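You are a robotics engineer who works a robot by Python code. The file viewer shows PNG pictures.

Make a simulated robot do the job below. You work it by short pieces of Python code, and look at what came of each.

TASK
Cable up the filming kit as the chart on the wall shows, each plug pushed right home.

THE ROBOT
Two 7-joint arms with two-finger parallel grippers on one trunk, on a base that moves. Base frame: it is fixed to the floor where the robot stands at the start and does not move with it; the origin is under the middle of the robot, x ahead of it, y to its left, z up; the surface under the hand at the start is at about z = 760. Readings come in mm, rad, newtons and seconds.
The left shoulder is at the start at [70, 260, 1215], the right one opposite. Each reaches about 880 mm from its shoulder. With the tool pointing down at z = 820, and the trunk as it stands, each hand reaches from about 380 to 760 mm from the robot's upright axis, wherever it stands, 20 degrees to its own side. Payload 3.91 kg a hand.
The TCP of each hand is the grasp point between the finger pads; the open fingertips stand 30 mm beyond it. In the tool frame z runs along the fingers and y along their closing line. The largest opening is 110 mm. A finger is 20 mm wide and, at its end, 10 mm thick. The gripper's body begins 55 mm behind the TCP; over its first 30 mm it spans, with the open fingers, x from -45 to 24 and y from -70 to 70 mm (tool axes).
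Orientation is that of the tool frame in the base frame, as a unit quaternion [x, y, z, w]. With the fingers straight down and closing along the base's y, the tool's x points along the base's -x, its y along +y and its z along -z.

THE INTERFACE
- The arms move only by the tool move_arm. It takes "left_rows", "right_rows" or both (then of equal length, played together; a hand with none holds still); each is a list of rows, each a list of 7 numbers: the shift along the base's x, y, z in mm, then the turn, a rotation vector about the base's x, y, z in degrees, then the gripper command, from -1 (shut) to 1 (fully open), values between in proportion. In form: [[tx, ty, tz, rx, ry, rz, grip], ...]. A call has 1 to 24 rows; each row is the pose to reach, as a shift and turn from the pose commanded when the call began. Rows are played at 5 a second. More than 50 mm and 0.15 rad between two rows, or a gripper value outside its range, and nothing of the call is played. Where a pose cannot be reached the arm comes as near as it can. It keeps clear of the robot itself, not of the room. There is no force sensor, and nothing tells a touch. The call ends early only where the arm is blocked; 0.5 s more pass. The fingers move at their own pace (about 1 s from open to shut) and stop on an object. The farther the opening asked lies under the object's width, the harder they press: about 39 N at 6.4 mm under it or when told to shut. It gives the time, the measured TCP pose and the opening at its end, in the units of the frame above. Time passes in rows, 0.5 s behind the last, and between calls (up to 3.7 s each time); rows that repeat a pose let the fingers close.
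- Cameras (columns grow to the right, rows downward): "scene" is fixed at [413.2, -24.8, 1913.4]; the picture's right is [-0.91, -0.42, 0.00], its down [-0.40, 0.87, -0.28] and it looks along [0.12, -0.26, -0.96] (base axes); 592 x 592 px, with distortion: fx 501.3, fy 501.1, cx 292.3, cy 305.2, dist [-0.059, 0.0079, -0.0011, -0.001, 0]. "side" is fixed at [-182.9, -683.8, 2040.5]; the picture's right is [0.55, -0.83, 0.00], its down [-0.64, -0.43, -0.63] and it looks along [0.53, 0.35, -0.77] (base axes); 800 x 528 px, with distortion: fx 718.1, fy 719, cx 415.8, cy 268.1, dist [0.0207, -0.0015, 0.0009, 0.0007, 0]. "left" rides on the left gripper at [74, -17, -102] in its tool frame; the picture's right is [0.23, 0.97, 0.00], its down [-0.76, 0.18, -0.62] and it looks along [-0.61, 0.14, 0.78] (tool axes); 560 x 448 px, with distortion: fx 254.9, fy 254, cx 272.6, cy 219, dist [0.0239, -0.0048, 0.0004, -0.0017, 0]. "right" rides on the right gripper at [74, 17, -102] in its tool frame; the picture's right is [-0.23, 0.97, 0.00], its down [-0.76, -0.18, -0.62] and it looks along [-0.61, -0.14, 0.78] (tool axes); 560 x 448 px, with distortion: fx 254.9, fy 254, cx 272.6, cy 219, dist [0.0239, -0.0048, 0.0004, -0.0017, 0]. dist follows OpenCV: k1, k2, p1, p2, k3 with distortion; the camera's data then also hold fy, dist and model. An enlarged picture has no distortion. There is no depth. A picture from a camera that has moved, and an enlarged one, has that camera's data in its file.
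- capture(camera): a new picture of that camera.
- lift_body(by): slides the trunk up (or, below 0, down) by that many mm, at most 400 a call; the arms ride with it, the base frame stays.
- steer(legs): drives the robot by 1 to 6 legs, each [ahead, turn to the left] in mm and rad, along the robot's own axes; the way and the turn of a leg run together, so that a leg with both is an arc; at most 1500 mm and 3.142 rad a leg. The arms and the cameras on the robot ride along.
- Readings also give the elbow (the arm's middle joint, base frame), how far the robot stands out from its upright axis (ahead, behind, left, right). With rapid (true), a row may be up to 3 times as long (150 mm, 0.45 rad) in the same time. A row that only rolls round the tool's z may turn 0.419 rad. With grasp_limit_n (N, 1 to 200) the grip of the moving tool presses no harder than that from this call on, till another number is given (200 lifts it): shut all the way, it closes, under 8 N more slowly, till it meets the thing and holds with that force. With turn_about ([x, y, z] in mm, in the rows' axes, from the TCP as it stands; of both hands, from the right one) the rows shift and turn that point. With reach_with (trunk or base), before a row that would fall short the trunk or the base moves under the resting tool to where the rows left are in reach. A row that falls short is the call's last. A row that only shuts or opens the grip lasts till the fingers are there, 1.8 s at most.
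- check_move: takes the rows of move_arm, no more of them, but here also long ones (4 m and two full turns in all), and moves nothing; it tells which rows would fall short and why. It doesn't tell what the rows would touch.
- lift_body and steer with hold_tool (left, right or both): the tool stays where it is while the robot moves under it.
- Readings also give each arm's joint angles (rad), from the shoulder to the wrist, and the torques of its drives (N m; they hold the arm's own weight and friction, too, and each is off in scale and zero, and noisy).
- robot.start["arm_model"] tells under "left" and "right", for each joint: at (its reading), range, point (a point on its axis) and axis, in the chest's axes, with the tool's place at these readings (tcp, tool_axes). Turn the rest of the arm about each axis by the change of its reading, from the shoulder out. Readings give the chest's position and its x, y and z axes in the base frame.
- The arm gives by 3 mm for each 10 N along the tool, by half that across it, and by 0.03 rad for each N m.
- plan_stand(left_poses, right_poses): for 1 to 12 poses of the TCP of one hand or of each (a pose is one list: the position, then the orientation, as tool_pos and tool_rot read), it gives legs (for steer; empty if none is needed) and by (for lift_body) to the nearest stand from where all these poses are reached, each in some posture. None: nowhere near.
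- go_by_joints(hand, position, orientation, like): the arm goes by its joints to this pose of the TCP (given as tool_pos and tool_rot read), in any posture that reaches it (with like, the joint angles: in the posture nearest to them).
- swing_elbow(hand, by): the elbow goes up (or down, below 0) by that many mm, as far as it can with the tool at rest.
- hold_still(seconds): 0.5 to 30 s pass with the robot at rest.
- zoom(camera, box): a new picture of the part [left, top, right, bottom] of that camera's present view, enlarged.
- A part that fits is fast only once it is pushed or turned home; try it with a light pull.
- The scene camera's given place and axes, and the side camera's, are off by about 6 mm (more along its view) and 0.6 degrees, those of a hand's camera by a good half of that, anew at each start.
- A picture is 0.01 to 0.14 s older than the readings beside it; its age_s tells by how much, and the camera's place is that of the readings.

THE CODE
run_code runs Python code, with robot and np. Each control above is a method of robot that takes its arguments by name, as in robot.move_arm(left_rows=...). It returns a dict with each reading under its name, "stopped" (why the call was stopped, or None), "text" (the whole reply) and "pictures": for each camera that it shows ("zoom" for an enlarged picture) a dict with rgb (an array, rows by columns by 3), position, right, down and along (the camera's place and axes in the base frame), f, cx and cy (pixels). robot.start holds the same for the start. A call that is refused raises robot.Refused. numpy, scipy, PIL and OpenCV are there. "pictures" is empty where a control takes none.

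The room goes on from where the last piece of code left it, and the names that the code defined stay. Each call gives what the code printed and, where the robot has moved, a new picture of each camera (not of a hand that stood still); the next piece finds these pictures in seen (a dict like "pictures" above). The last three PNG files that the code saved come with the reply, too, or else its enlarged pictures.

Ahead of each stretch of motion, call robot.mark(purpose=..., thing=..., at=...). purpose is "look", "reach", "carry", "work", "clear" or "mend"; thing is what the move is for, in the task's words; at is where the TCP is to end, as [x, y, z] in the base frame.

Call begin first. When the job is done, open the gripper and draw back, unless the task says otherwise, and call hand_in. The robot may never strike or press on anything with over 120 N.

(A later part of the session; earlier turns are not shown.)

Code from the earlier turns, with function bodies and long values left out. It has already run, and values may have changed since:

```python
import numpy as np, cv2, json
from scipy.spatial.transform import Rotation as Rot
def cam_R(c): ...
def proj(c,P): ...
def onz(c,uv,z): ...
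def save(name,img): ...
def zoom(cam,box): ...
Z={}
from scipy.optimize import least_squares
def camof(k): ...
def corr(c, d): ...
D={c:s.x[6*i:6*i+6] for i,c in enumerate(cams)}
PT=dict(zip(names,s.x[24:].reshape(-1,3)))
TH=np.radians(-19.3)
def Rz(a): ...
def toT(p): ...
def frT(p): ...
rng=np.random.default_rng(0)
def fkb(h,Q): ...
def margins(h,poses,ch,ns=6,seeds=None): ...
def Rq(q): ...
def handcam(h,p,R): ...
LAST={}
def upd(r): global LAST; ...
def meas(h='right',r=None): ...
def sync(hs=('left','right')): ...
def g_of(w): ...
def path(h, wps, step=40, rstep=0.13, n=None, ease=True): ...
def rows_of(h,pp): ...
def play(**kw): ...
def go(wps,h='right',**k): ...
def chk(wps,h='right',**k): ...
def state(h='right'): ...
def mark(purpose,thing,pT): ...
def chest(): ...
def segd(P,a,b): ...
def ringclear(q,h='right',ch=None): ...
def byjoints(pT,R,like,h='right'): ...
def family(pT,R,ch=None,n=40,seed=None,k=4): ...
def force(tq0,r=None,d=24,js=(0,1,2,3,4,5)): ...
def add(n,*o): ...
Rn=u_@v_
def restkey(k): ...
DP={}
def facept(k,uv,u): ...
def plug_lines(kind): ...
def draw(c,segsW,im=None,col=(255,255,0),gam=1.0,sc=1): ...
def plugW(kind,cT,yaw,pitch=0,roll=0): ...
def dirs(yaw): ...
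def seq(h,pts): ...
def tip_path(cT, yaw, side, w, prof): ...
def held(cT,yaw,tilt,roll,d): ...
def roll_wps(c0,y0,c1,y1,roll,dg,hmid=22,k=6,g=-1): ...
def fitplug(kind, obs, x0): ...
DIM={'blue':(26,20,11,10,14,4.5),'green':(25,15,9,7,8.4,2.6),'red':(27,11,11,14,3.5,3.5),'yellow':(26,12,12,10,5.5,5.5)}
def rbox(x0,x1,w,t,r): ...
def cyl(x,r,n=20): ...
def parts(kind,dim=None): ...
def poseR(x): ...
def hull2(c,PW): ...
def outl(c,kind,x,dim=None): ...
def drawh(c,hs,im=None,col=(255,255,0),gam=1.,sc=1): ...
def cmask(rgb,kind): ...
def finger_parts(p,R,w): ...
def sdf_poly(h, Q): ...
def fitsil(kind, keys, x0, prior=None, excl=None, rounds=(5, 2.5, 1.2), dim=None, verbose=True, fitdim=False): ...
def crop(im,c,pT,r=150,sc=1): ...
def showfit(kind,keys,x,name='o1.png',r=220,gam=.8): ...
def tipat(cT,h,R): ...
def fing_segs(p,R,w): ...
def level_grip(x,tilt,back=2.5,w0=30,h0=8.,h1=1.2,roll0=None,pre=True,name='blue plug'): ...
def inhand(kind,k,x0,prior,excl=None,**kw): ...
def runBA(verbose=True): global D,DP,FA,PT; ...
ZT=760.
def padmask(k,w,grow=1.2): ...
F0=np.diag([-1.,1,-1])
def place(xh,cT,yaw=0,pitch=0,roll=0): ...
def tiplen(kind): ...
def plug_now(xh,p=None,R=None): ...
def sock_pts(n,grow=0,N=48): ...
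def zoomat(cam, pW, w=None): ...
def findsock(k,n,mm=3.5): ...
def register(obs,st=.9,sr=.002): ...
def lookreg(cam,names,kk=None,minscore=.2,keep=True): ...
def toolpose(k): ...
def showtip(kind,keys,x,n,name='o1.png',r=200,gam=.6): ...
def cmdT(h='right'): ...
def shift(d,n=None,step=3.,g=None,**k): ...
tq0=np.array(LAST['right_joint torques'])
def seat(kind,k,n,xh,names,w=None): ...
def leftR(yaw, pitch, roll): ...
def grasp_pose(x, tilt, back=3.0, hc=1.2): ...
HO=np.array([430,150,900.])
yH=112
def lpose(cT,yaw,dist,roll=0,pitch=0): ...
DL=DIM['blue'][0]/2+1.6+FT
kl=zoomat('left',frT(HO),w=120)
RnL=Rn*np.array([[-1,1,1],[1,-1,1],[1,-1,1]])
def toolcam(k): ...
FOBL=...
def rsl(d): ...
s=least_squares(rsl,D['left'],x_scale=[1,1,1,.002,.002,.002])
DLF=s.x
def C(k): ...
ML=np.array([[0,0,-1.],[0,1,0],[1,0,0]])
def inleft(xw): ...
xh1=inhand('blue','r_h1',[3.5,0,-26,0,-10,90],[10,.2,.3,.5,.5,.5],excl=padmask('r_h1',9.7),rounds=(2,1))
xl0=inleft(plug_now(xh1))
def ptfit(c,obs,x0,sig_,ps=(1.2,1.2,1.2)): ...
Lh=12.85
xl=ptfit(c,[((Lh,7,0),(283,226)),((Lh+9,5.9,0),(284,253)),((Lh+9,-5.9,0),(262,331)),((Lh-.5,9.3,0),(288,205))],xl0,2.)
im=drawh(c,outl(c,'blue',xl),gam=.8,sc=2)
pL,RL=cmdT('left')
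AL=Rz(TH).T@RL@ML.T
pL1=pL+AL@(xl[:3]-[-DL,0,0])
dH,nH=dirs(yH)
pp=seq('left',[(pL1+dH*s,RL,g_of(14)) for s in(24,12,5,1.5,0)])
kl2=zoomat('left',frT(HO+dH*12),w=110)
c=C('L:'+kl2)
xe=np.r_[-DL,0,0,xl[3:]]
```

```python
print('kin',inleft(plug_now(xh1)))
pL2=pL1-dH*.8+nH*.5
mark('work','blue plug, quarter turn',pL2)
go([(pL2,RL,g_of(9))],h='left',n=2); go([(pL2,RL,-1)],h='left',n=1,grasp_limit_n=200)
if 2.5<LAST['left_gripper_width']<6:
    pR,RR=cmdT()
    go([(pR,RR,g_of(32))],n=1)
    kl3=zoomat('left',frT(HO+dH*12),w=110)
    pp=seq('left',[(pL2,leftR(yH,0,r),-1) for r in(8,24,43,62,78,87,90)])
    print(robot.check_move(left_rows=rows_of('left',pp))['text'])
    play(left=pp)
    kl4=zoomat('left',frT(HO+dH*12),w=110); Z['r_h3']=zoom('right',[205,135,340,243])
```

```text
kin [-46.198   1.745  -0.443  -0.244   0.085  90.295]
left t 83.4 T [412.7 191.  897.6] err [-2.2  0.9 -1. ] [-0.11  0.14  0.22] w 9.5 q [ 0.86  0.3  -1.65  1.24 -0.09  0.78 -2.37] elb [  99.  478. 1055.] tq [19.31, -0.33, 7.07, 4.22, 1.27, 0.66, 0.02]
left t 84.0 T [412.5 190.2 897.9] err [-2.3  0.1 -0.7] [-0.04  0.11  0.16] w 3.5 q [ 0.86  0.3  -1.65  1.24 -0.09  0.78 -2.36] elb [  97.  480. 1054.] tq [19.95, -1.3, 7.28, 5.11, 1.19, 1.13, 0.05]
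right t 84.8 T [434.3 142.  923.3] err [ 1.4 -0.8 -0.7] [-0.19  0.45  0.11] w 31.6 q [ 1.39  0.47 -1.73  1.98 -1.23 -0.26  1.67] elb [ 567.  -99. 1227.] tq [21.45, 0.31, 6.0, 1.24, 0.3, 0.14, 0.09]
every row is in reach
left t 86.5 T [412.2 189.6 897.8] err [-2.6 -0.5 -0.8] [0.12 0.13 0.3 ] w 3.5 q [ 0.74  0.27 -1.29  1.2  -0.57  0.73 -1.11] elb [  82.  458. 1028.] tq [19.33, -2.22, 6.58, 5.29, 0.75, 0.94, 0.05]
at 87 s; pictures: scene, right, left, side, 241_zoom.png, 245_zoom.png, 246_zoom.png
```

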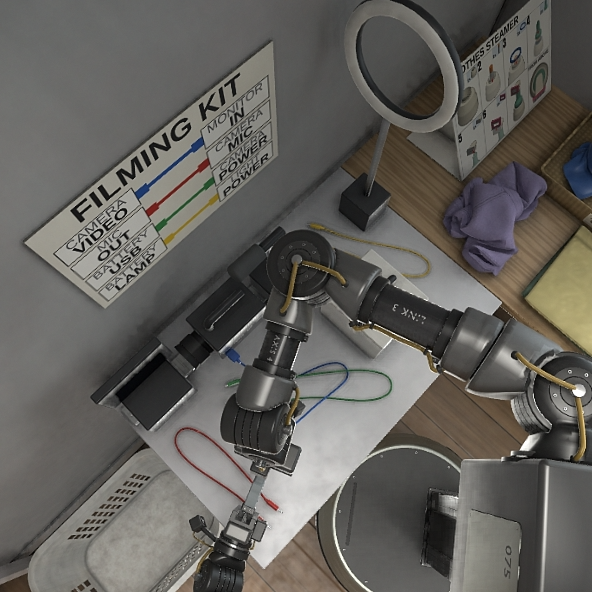

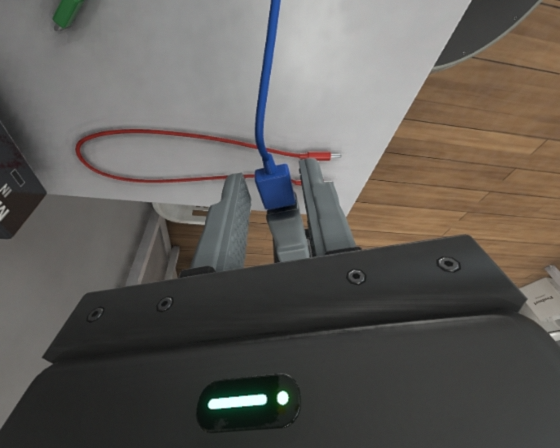

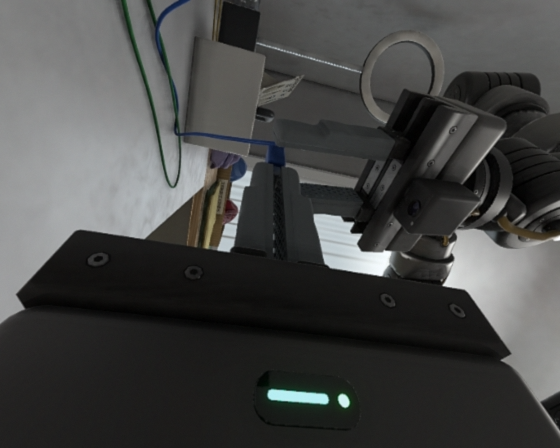

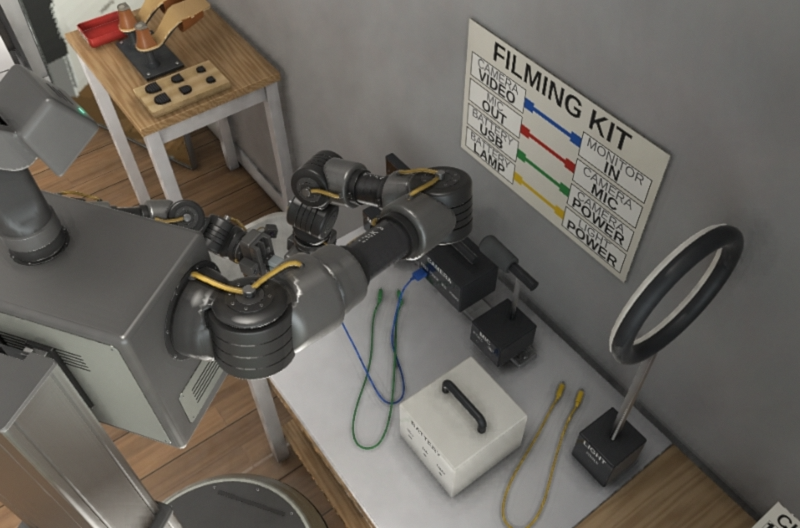

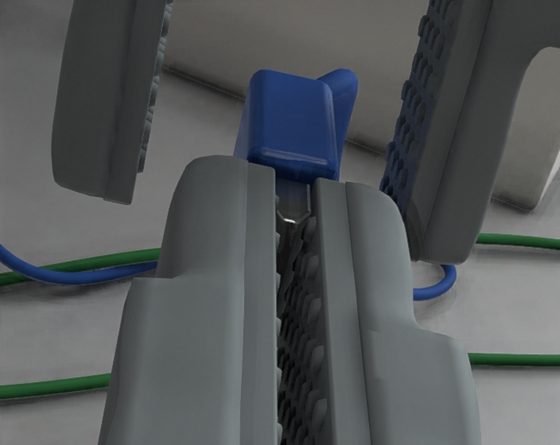

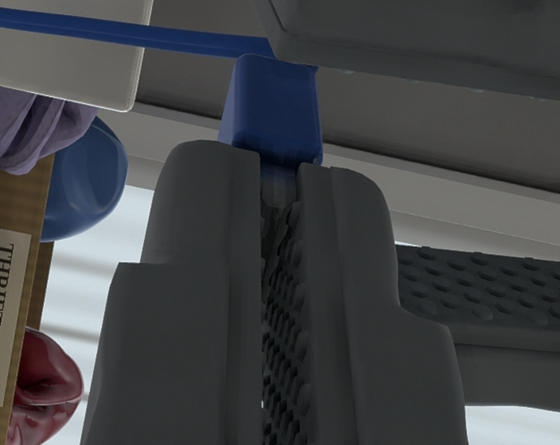

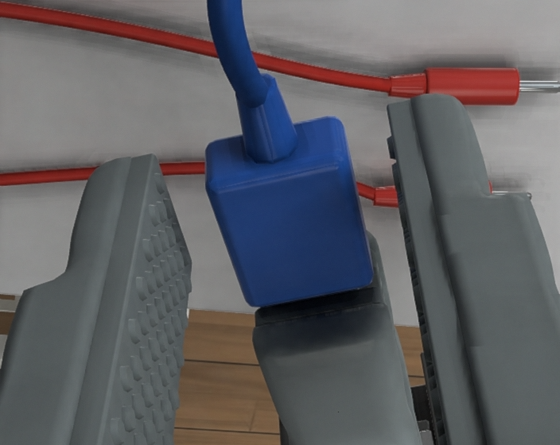

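```python
xh2=inhand('blue','r_h3',[3.5,1,-26,0,-10,0],[5,5,3,3,1.5,3],rounds=(3,1.5,.8))
pR,RR=cmdT(); AR=Rz(TH).T@RR@F0
corr_=np.array([xh2[0]-3.5,xh2[1],0]); print(corr_)
```

```text
blue [  3.02   0.42 -26.14  -0.06  -2.96  -1.65] dim [25.7 19.6 10.5] {'T:r_h3': (191, 0.13)}
[-0.484  0.424  0.   ]
at 87 s; pictures: o1.png
```

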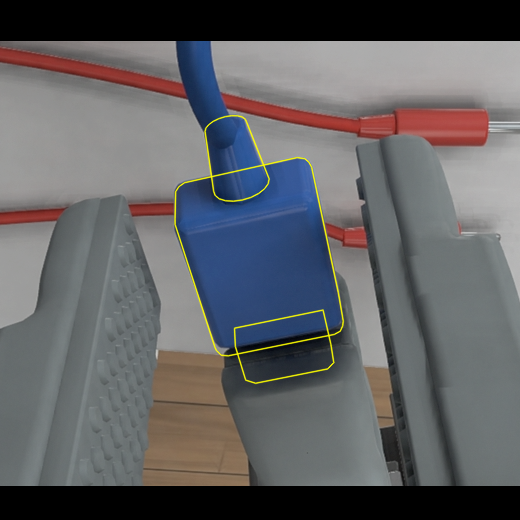

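```python
mark('reach','blue plug',pR)
go([(pR+AR@[0,.4,0],RR,-1)],n=1,grasp_limit_n=200)
pL2,RL2=cmdT('left')
if 17<LAST['right_gripper_width']<21:
    mark('clear','blue plug',pL2+dH*70)
    play(left=seq('left',[(pL2,RL2,g_of(16)),(pL2,RL2,g_of(16)),(pL2,RL2,g_of(16)),(pL2+dH*10,RL2,g_of(25)),(pL2+dH*35,RL2,g_of(45)),(pL2+dH*60,RL2,g_of(70)),(pL2+dH*70,RL2,g_of(80))]))
    kl5=zoomat('left',frT(HO+dH*5)); Z['r_h4']=zoom('right',[222,135,322,215+10])
```

```text
right t 87.1 T [433.7 141.6 923.3] err [ 1.1 -1.  -0.7] [-0.14  0.55  0.12] w 18.9 q [ 1.39  0.47 -1.73  1.98 -1.23 -0.26  1.68] elb [ 567.  -99. 1227.] tq [21.15, 1.34, 5.68, 1.29, 0.27, 0.18, 0.01]
left t 89.5 T [386.7 256.2 898.9] err [-2.   1.2  0.3] [0.43 0.25 0.3 ] w 79.8 q [ 0.76  0.39 -1.3   1.21 -0.61  0.84 -1.12] elb [  57.  496. 1043.] tq [18.79, 0.83, 6.91, 4.77, 0.65, 0.82, 0.05]
at 89 s; pictures: scene, right, left, side, 251_zoom.png, 252_zoom.png
```

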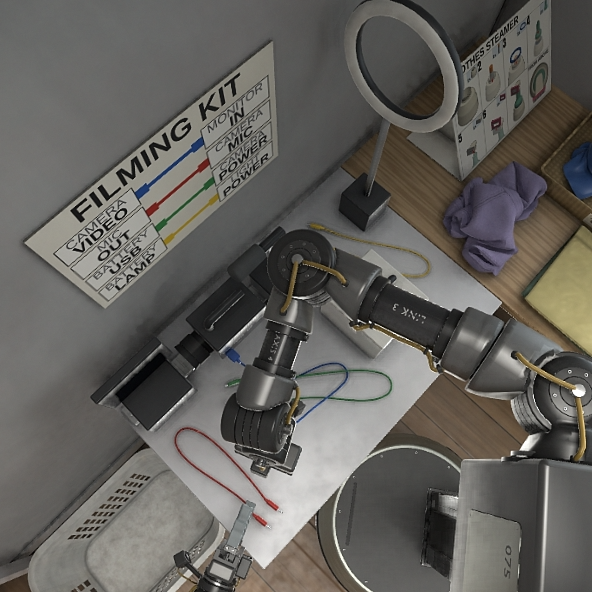

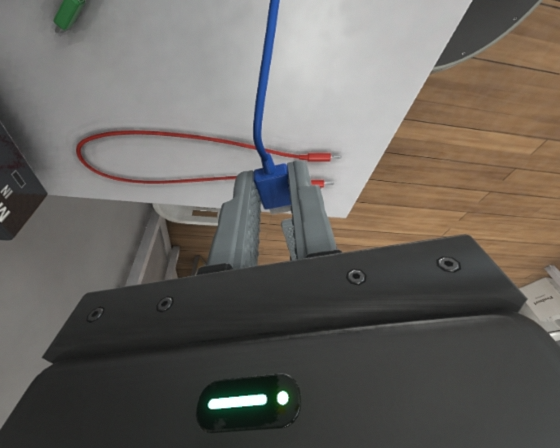

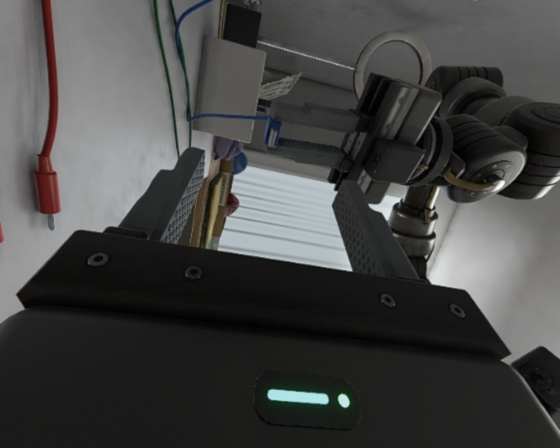

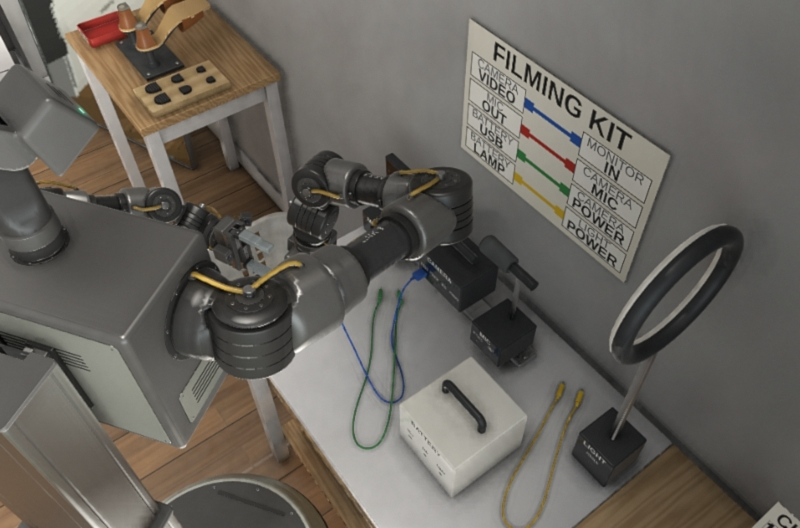

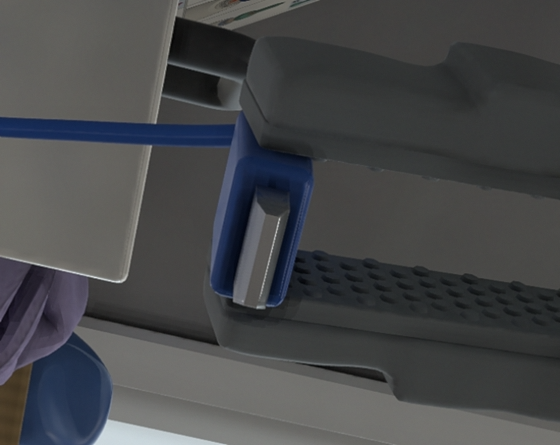

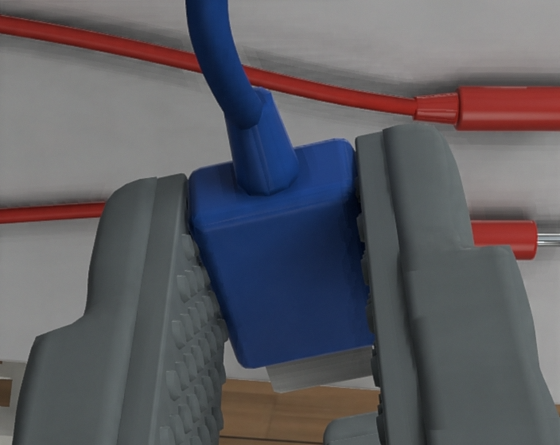

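```python
def cmask(rgb,kind):
    f=cv2.GaussianBlur(rgb.astype(np.float32),(0,0),.8); r,g,b=f[...,0],f[...,1],f[...,2]; s=r+g+b+15
    v={'blue':b-r,'green':g-(r+b)/2,'red':r-g,'yellow':(r+g)/2-b}[kind]
    m=v/s>{'blue':.13,'green':.12,'red':.17,'yellow':.16}[kind]
    return m&(v>.35*np.median(v[m])) if m.any() else m
xa=inhand('blue','r_h3',[3.5,.4,-26,0,-10,0],[5,5,3,3,3,3],rounds=(2,1,.6))
xb=inhand('blue','r_h4',[3.5,0,-26,0,-10,0],[5,.2,3,.5,3,3],excl=padmask('r_h4',18.9),rounds=(2,1,.6))
xc=inhand('blue','r_h4',[3.5,0,-26,0,-10,0],[5,.2,3,.5,.1,3],excl=padmask('r_h4',18.9),rounds=(2,1,.6))
xd=inhand('blue','r_v1',[3.5,0,-26,0,-5,0],[5,.2,3,.5,.1,3],excl=padmask('r_v1',18.9),rounds=(2,1,.6))
tp,Rt=meas(); c=C(kl5); xw=plug_now(xc)
im=drawh(c,outl(c,'blue',xw),gam=.7,sc=2); im=draw(c,fing_segs(tp,Rt,18.9),im=im,col=(0,255,255),sc=2); save('o2.png',im[:800,300:1000])
S=toT(PT['monIN']); pre=S-[tiplen('blue')+10,0,0]; xh=xc.copy()
w=[(*place(xh,[470,150,890],80),-1),(*place(xh,[550,190,850],25),-1),(*place(xh,pre-[22,4,-4]),-1)]
pp=path('right',w,step=30,rstep=.13)+seq('right',[(*place(xh,pre-[s,0,0]),-1) for s in(10,3,0)])
print(len(pp),robot.check_move(right_rows=rows_of('right',pp+seq('right',[(*place(xh,pre+[30,0,0]),-1)])))['text'])
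```

```text
blue [  2.73   0.43 -26.41  -0.56  -9.59  -1.54] dim [25.7 19.6 10.5] {'T:r_h3': (193, 0.07)}
blue [  5.18  -0.73 -31.08   0.1   -3.84  -1.04] dim [25.7 19.6 10.5] {'T:r_h4': (245, 0.04)}
blue [  2.49   0.07 -26.41  -0.03 -10.    -1.19] dim [25.7 19.6 10.5] {'T:r_h4': (243, 0.05)}
blue [  3.46  -0.01 -25.82   0.52  -5.     0.03] dim [25.7 19.6 10.5] {'T:r_v1': (227, 0.05)}
20 every row is in reach
at 89 s; pictures: scene, side, o1.png, o2.png
```

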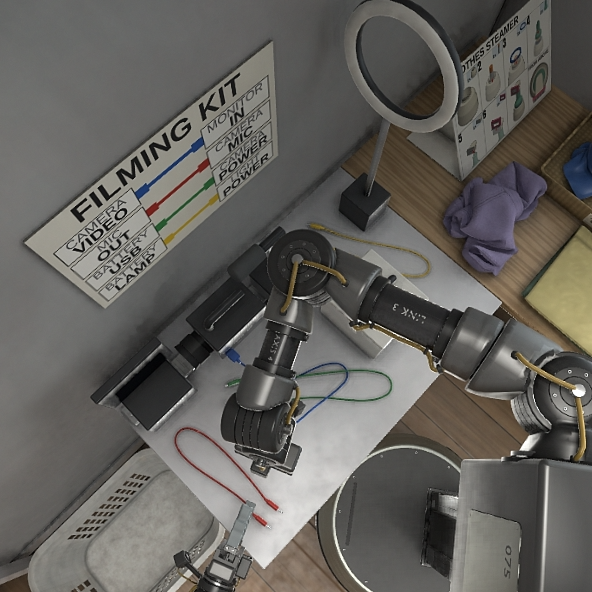

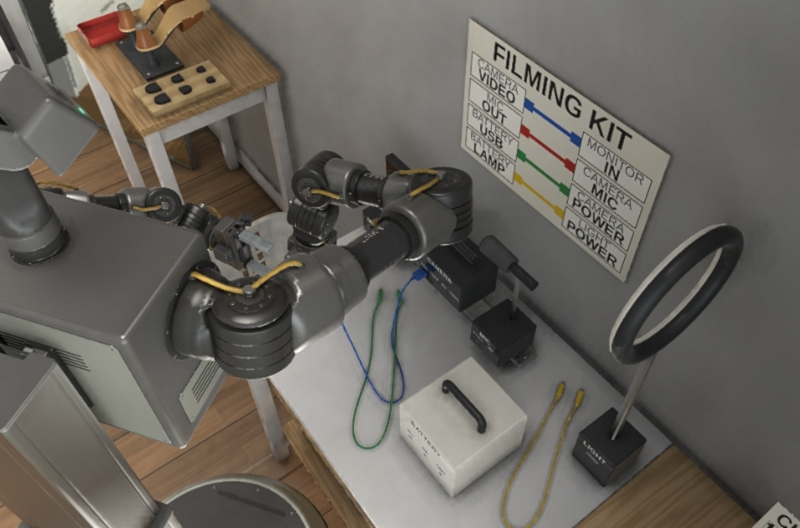

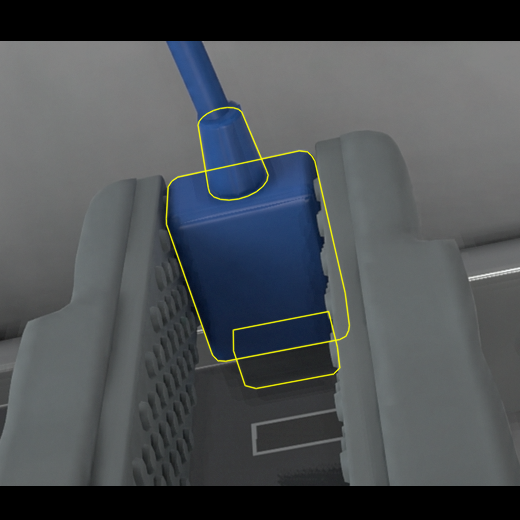

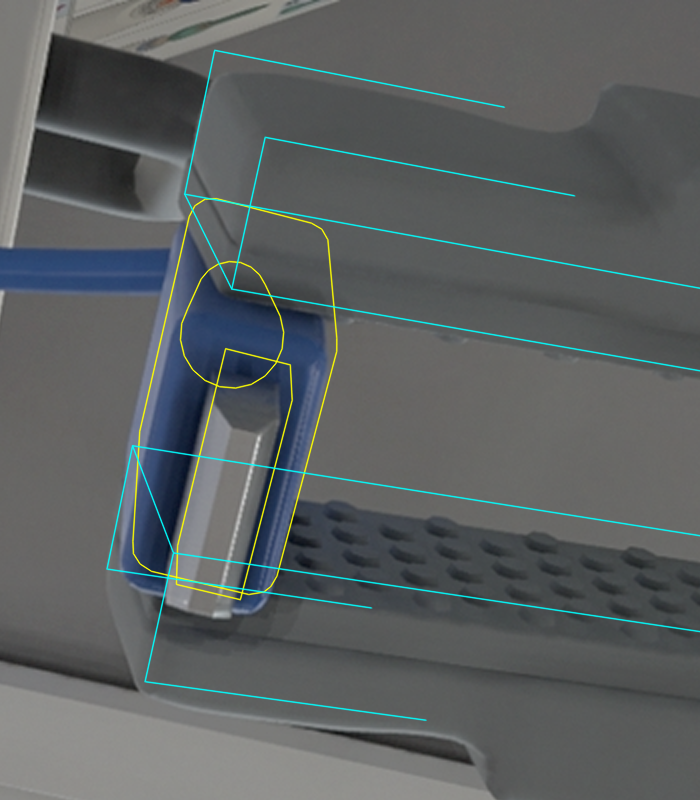

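```python
mark('carry','blue plug',place(xh,pre)[0])
play(right=pp)
Z['r_m1']=zoom('right',[215,140,340,250])
a=lookreg('right',['monIN','monOUT','camPOW','camMIC'],{'monIN':'r_m1'}); save('o2.png',a)
xh1=inhand('blue','r_m1',xh,[5,.2,3,.5,.1,3],excl=padmask('r_m1',18.9),rounds=(2,1,.6))
xw=plug_now(xh,*toolpose('r_m1')); print('plug',xw,'tip',xw[:3]+poseR(xw)[:,0]*tiplen('blue')-S)
showtip('blue',['r_m1'],xw,'monIN')
```

```text
right t 93.8 T [612.6 239.  835.8] err [-0.2 -1.5 -1.4] [0.36 0.14 0.11] w 18.9 q [ 1.25  0.11 -1.65  0.8  -1.19 -0.31  2.84] elb [ 508.   19. 1169.] tq [27.23, -0.6, 3.71, 0.85, 0.32, -0.03, 0.06]
  monIN 0.6 [0.6  0.28];  monOUT 0.39 [0.25 0.57];code57:26: RuntimeWarning: invalid value encountered in divide
  G=d+np.array([(a,b) for a in np.arange(-2,2.01,.2) for b in np.arange(-2,2.01,.2)]); s=score(G); wt=np.maximum(s-s.max()*.93,0); d=(G*wt[:,None]).sum(0)/wt.sum()
  camPOW -0.1 [nan nan];code46:29: RuntimeWarning: invalid value encountered in cast
  for h in hs: cv2.polylines(im,[(((h+.5)*sc-.5)*16).astype(np.int32)],True,col,1,cv2.LINE_AA,4)
code57:36: RuntimeWarning: invalid value encountered in cast
  c=C(k); im=drawh(c,[proj(c,sock_pts(n,.8))+uv-proj(c,PT[n])[0]],gam=.7); u,v=uv.astype(int); im=np.pad(im,((90,90),(90,90),(0,0))); ims.append(im[np.clip(v,0,im.shape[0]-180):,np.clip(u,0,im.shape[1]-180):][:180,:180])
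  camMIC -0.01 [nan nan];
right reg [-0.45 -0.3   0.89] [-0.4  0.2 -0.8] res [-0.5  0.7  0.4 -0.6]
blue [  2.33   0.05 -26.02   0.67 -10.    -1.37] dim [25.7 19.6 10.5] {'T:r_m1': (195, 0.05)}
plug [619.808 240.498 810.073  -0.092  -0.153   0.434] tip [-10.113  -0.626  -1.634]
at 94 s; pictures: scene, right, side, o2.png, o1.png
```

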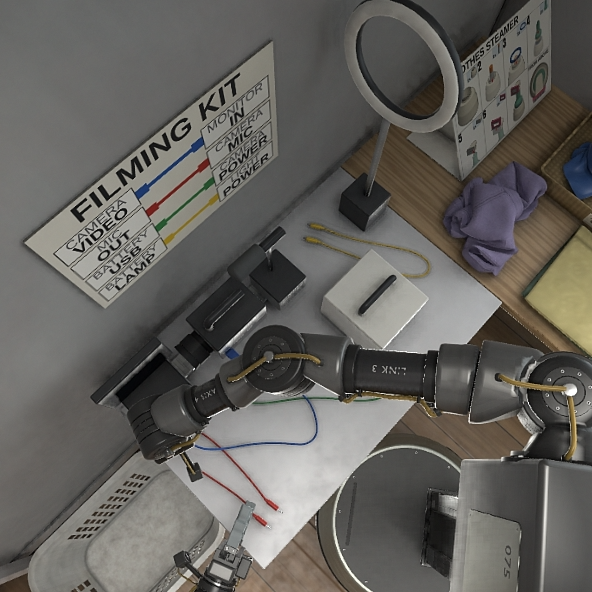

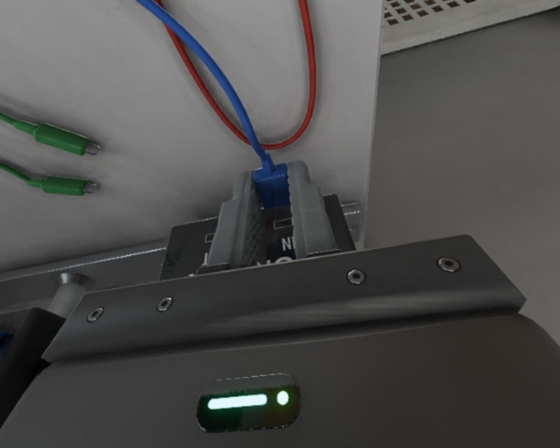

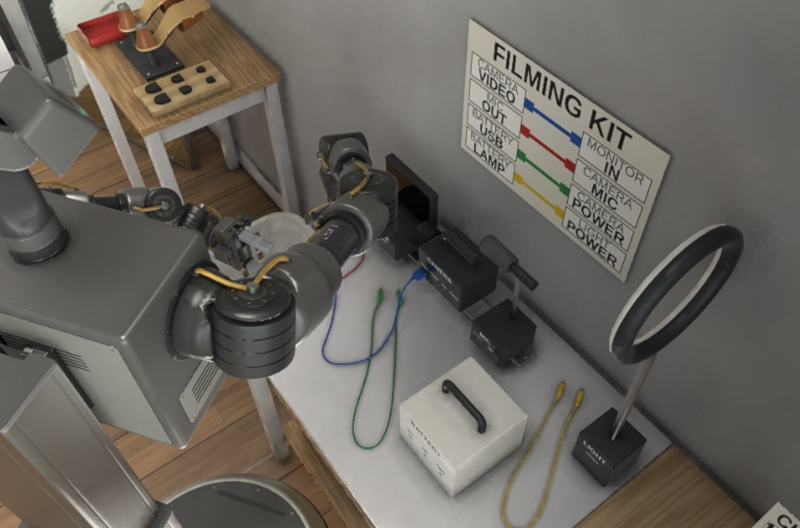

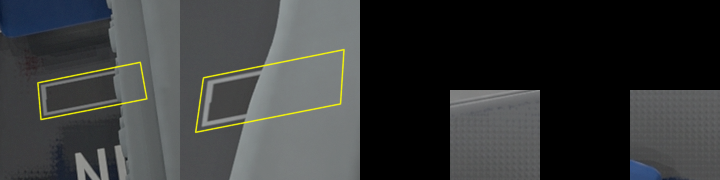

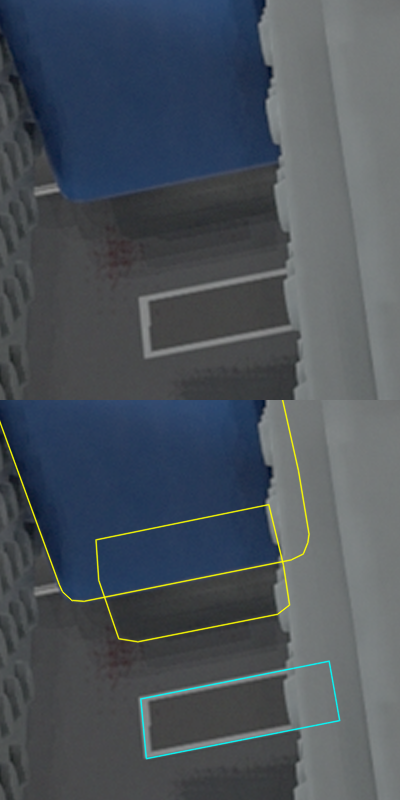

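```python
def insert(kind,n,xw,name,first=4.,over=9.,fmax=9,zk='r_i',box=(215,140,340,250),dv=0.,dz=0.):
    global tq0,u_home
    S=toT(PT[n]); e=xw[:3]+poseR(xw)[:,0]*tiplen(kind)-S; gap=-e[0]; tl=DIM[kind][3]
    tq0=np.array(LAST['right_joint torques']); p0,R0=cmdT(); p0=p0+[0,-e[1]+dv,-e[2]+dz]
    u_home=toT(meas()[0])[0]+gap+tl
    mark('work',name,p0+[gap+tl,0,0])
    ss=list(np.arange(3,gap-1,3))+list(np.arange(gap,gap+first+1.6,1.9))
    play(right=seq('right',[(p0+[s,0,0],R0,-1) for s in ss]))
    F=force(tq0); depth=toT(meas()[0])[0]-(u_home-tl); print('F',F,'depth by reading',round(depth,1))
    Z[zk+'a']=zoom('right',list(box))
    if depth<1.2 or LAST['stopped']: print('not entered?'); return False
    p,R=cmdT(); shift([p0[0]+gap+tl+over-p[0],0,0],step=2.4)
    print('F',force(tq0),'short of home by reading',round(u_home-toT(meas()[0])[0],1)); Z[zk+'b']=zoom('right',list(box)); return True
insert('blue','monIN',xw,'blue plug into monitor IN',first=5,zk='r_m2',dz=-.1)
```

```text
right t 95.5 T [626.2 240.  837.5] err [-2.5 -1.1 -1.3] [0.4  0.6  0.12] w 18.9 q [ 1.25  0.09 -1.65  0.71 -1.17 -0.26  2.77] elb [ 503.   27. 1177.] tq [31.58, 2.13, 3.06, -1.25, 0.74, -1.24, 0.04]
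F [ 5.5 -0.9  3.5] depth by reading 3.4
right t 96.8 T [632.9 239.5 838.6] err [-8.1 -1.6 -0.2] [0.27 1.29 0.24] w 18.9 q [ 1.26  0.06 -1.66  0.62 -1.16 -0.22  2.71] elb [ 499.   32. 1175.] tq [36.99, 6.96, 1.53, -3.95, 2.25, -3.11, -0.04]
F [15.7 -0.2  5. ] short of home by reading -1.2
at 97 s; pictures: scene, right, side, 266_zoom.png, 268_zoom.png
```

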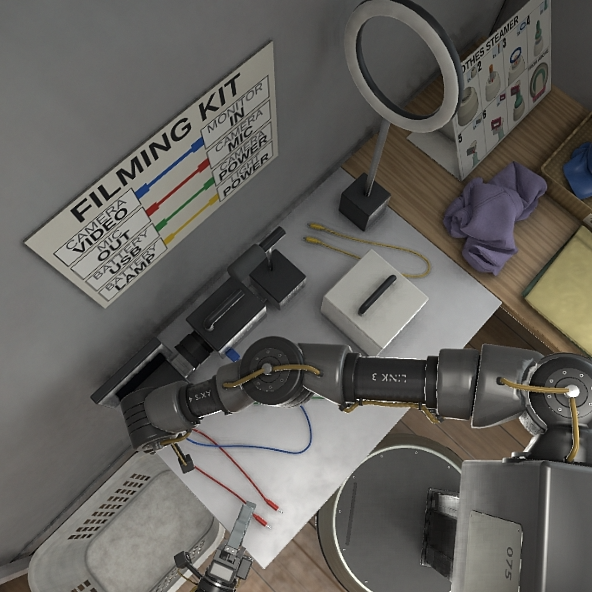

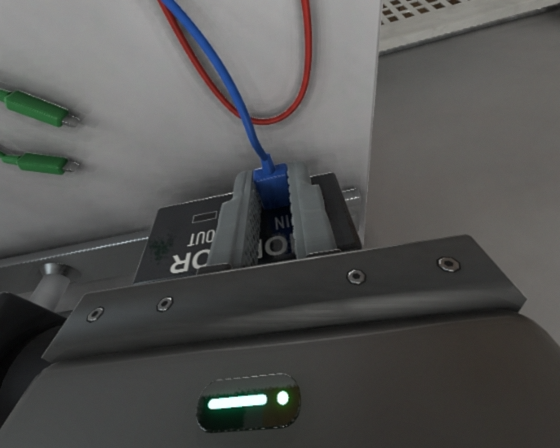

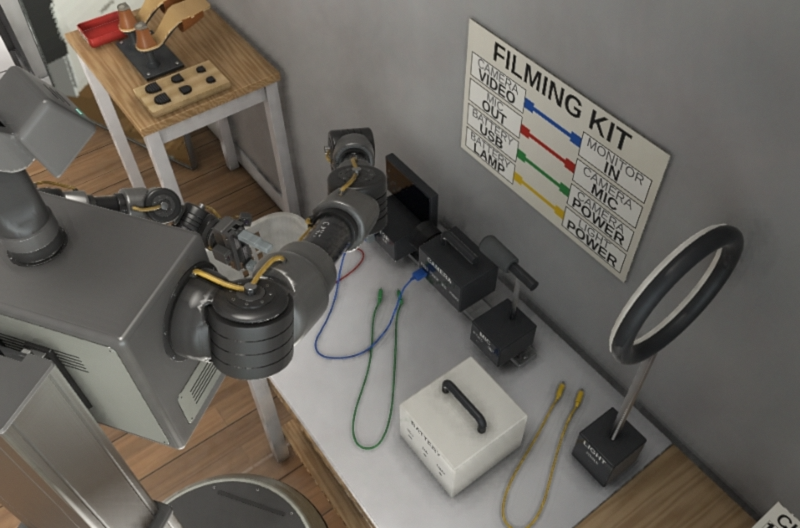

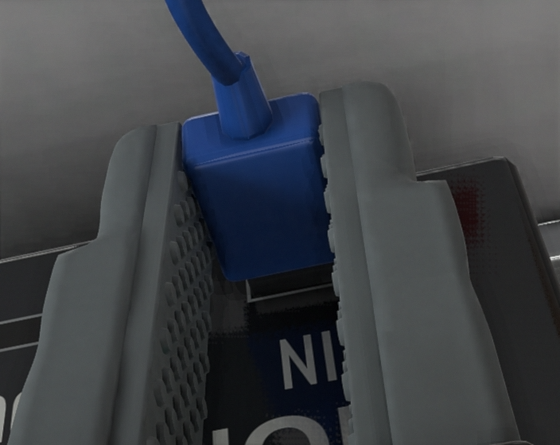

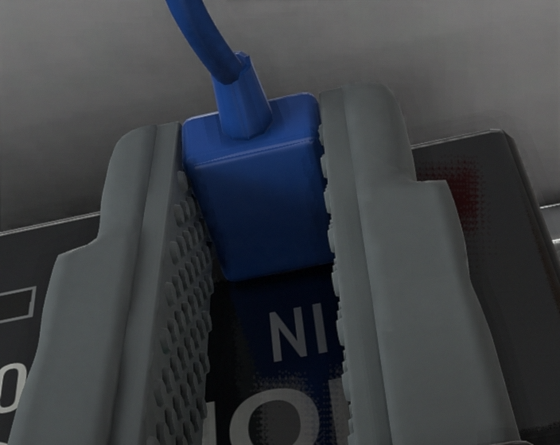

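```python
def pull(name,k=None,box=(215,140,340,250),back=3.):
    home=toT(meas()[0]); p,R=cmdT(); mark('work',name+', light pull',home)
    play(right=seq('right',[(np.r_[u,p[1:]],R,-1) for u in(home[0]+4,home[0]+.5,home[0]-back+1,home[0]-back)]))
    print('F',force(tq0),'moved back by reading',round(home[0]-toT(meas()[0])[0],1))
    if k: Z[k]=zoom('right',list(box))
pull('blue plug','r_m3')
def boxpts(x,y,z,st=6):
    ax=[np.linspace(a,b,max(2,int(np.ceil(abs(b-a)/st))+1)) for a,b in(x,y,z)]; G=np.stack(np.meshgrid(*ax,indexing='ij'),-1); m=np.zeros(G.shape[:3],bool); m[[0,-1]]=m[:,[0,-1]]=True; m[:,:,[0,-1]]=True; return G[m]
def sph(c,r,n=300):
    v=rng.normal(size=(n,3)); return np.array(c)+r*v/np.linalg.norm(v,axis=1)[:,None]
GB={'rail':boxpts((-23.5,23.5),(-55,55),(-75,-55)),'housing':boxpts((-25,25),(-57,57),(-115,-73)),'box':boxpts((-46,-22),(-23,23),(-130,-62)),'cam':boxpts((58,98),(-3,37),(-135,-92)),'wrist':np.vstack([sph([0,0,-190],64),sph([0,0,-140],46)])}
def gpts(w):
    g=dict(GB); g['finger']=np.vstack([boxpts((-a,a),(s*w/2,s*(w/2+t)),z,4) for s in(-1,1) for a,t,z in((10,10,(8,30)),(10.5,16,(-37,8)),(12,20,(-55,-37)))]); return g
OB={'camera':((651,750),(-73,68),(835,920)),'camhandle':((692,709),(-52,53),(920,956)),'lens':((662,738),(68,135),(840,916)),'monitor':((651.7,735),(152,283),(775,853)),'screen':((735,756),(133,302),(775,960)),'mic':((650.5,750),(-199,-110),(775,853)),'michead':((694,746),(-135,-50),(972,1026)),'mictail':((707,733),(-197,-135),(986,1013)),'micpole':((714,726),(-160,-147),(853,990)),'battery':((415,587),(-342,-183),(760,878)),'bathandle':((492,511),(-320,-203),(878,914)),'light':((649,740),(-498,-409),(760,848)),'pole':((684,700),(-461,-445),(848,1140)),'wall':((820,900),(-900,900),(0,2000)),'railbase':((675,735),(-235,310),(760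,775)),
'plugVID':((616,651),(35,55),(856,868)),'plugMON':((617,652),(231,251),(806,818))}
def sdbox(P,b):
    b=np.array(b,float); q=np.abs(P-b.mean(1))-(b[:,1]-b[:,0])/2; return np.linalg.norm(np.maximum(q,0),axis=1)+np.minimum(q.max(1),0)
def clear(pT,R,w=20,top=3,skip=()):
    o=[]
    for n,P in gpts(w).items():
        W_=toT(P@R.T)+pT
        for m,b in OB.items():
            if m not in skip: o.append((round(float(sdbox(W_,b).min()),1),n,m))
        if n!='finger': o.append((round(float(W_[:,2].min()-ZT),1),n,'table'))
    return sorted(o)[:top]
kg=zoomat('right',frT([595,100,767]),w=120)
DIM['green']=(25,14,8.5,7,8.4,2.6)
xG1=fitsil('green',['r_gr2',kg],[580,111,767,48,3,90],fitdim=True,rounds=(6,3,1.5,.8)); 
c0=toT(onz(C(kg),tuple(proj(C(kg),frT([608,88,767]))[0]),767))
xG2=fitsil('green',['r_gr2',kg],[606,88,767,62,3,90],fitdim=True,rounds=(6,3,1.5,.8))
o=[]
for k in('r_gr2',kg): c=C(k); o.append(drawh(c,outl(c,'green',xG1)+outl(c,'green',xG2),gam=.8)[:445])
save('o1.png',np.hstack(o)); save('o2.png',np.hstack([(255*(Z[k]['rgb']/255.)**.6) for k in('r_m2b','r_m3')]))
```

```text
right t 97.6 T [632.4 239.6 838.1] err [ 2.5 -1.5 -0.7] [ 0.37  0.14 -0.01] w 18.9 q [ 1.25  0.08 -1.65  0.69 -1.17 -0.26  2.75] elb [ 502.   31. 1176.] tq [27.79, -1.6, 3.57, 0.66, -0.04, 0.01, 0.12]
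F [-1.1 -1.1  2.1] moved back by reading 0.5
green [579.71 113.04 767.5   43.82  -5.59  94.69] dim [23.94 13.22  6.3 ] {'r_gr2': (152, 0.28), 'r_a32': (151, 0.11)}
green [604.89  89.88 768.76  57.15  -7.45  69.91] dim [23.47  2.62 25.41] {'r_gr2': (218, 0.28), 'r_a32': (294, 0.14)}
at 98 s; pictures: scene, side, o1.png, o2.png
```

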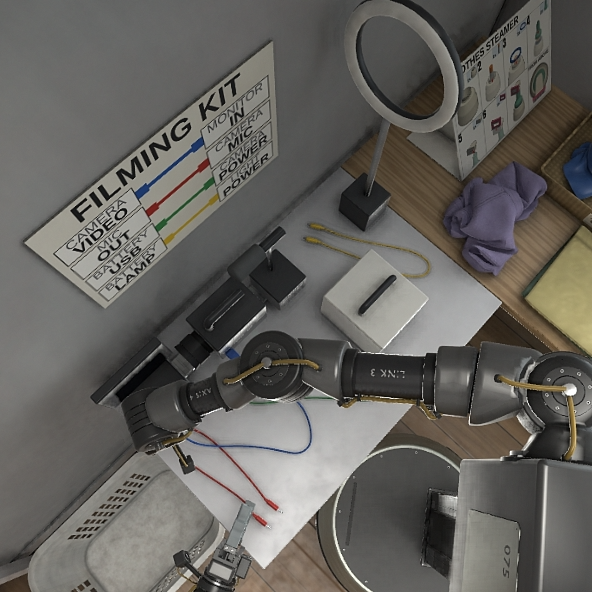

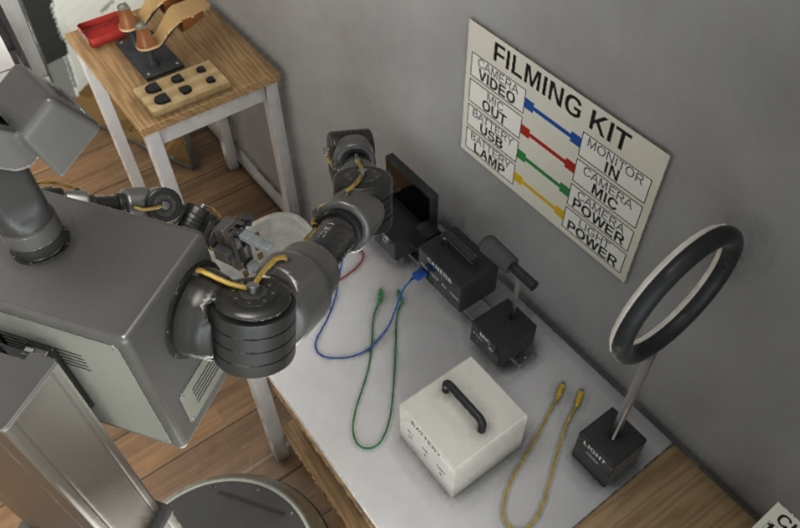

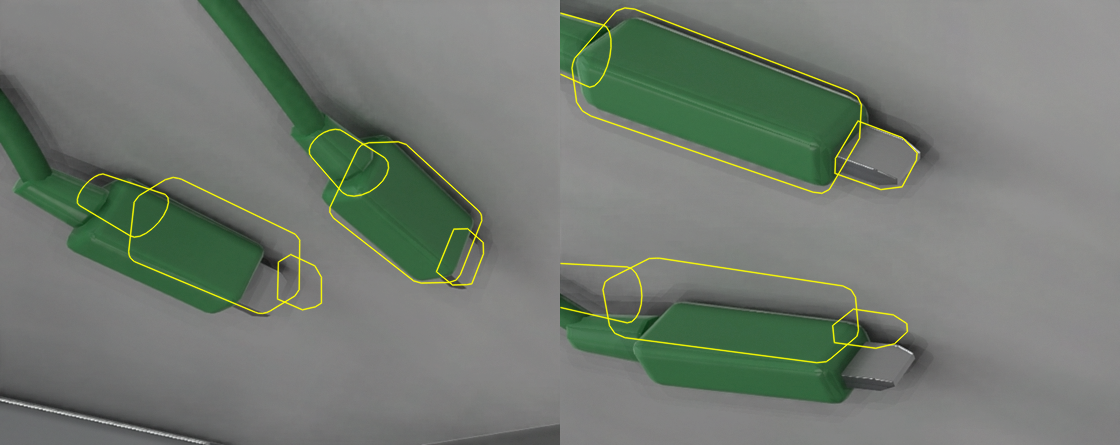

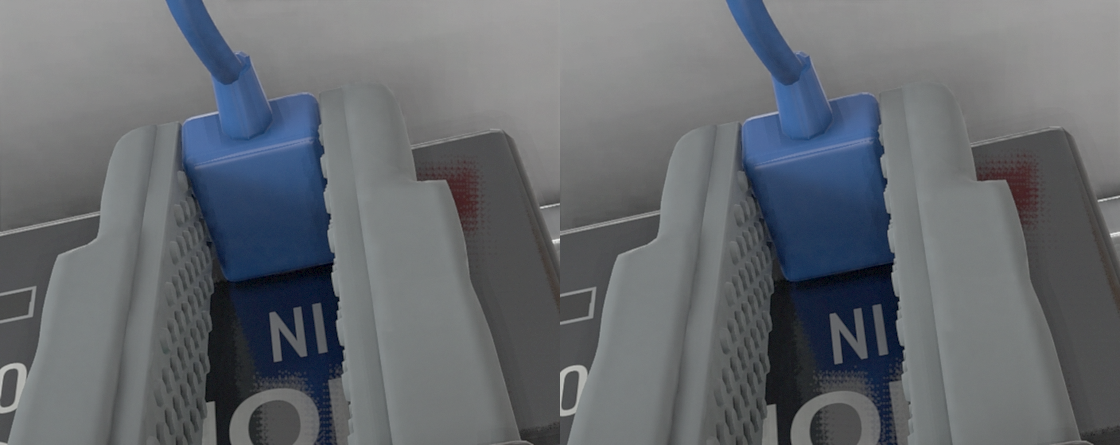

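```python
def x_from(b,t,L=25):
    b=toT(PT[b]); t=toT(PT[t]); d=(t-b)/np.linalg.norm(t-b); return np.r_[b+d*(9+L/2),np.degrees(np.arctan2(d[1],d[0])),np.degrees(np.arcsin(d[2])),90]
DIM['green']=(24.5,13.5,8,7,8.4,2.6)
ks=['sc_green','l_green','r_green','side_plugs','r_green1']
g1=fitsil('green',ks,x_from('G1b','G1t'),fitdim=True,rounds=(2,1,.7)); g2=fitsil('green',ks,x_from('G2b','G2t'),fitdim=True,rounds=(2,1,.7))
showfit('green',ks[:4],g2,r=160)
print(x_from('R1b','R1t'),x_from('Y1b','Y1t'))
xr=fitsil('red',['r_red1','r_h1','sc_red','l_red'],x_from('R2b','R2t',27)*[1,1,1,1,1,0],prior=[5,5,5,5,5,.01],fitdim=False,rounds=(2,1,.7)); showfit('red',['r_red1','r_h1','sc_red'],xr,name='o2.png',r=230)
xy=fitsil('yellow',['r_yel1','r_yel2','sc_yellow','r_yellow'],x_from('Y2b','Y2t',26)*[1,1,1,1,1,0],prior=[5,5,5,5,5,.01],fitdim=True,rounds=(2,1,.7)); showfit('yellow',['r_yel1','r_yel2','sc_yellow'],xy,name='o3.png',r=230)
```

```text
green [580.72 112.05 766.63  48.18   0.73  89.75] dim [25.12 11.15  7.72] {'sc_green': (134, 0.19), 'l_green': (171, 0.13), 'r_green': (157, 0.19), 'side_plugs': (121, 0.22), 'r_green1': (133, 0.16)}
green [610.14  85.62 767.32  48.74   1.05  97.14] dim [25.04 11.01  7.38] {'sc_green': (123, 0.19), 'l_green': (164, 0.14), 'r_green': (87, 0.24), 'side_plugs': (168, 0.18), 'r_green1': (93, 0.19)}
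[ 356.94   249.767  765.204 -172.848    0.442   90.   ] [ 728.737 -303.589  765.695   28.793   -1.049   90.   ]
red [ 361.91  210.79  763.16 -173.2    -0.89    0.  ] dim [27. 11. 11.] {'r_red1': (188, 0.17), 'r_h1': (144, 0.09), 'sc_red': (108, 0.13), 'l_red': (179, 0.43)}
yellow [ 749.36 -337.6   766.67   28.72    0.37    0.  ] dim [26.01 10.12 12.  ] {'r_yel1': (283, 0.17), 'r_yel2': (183, 0.23), 'sc_yellow': (172, 0.13), 'r_yellow': (146, 0.12)}
at 98 s; pictures: o1.png, o2.png, o3.png
```

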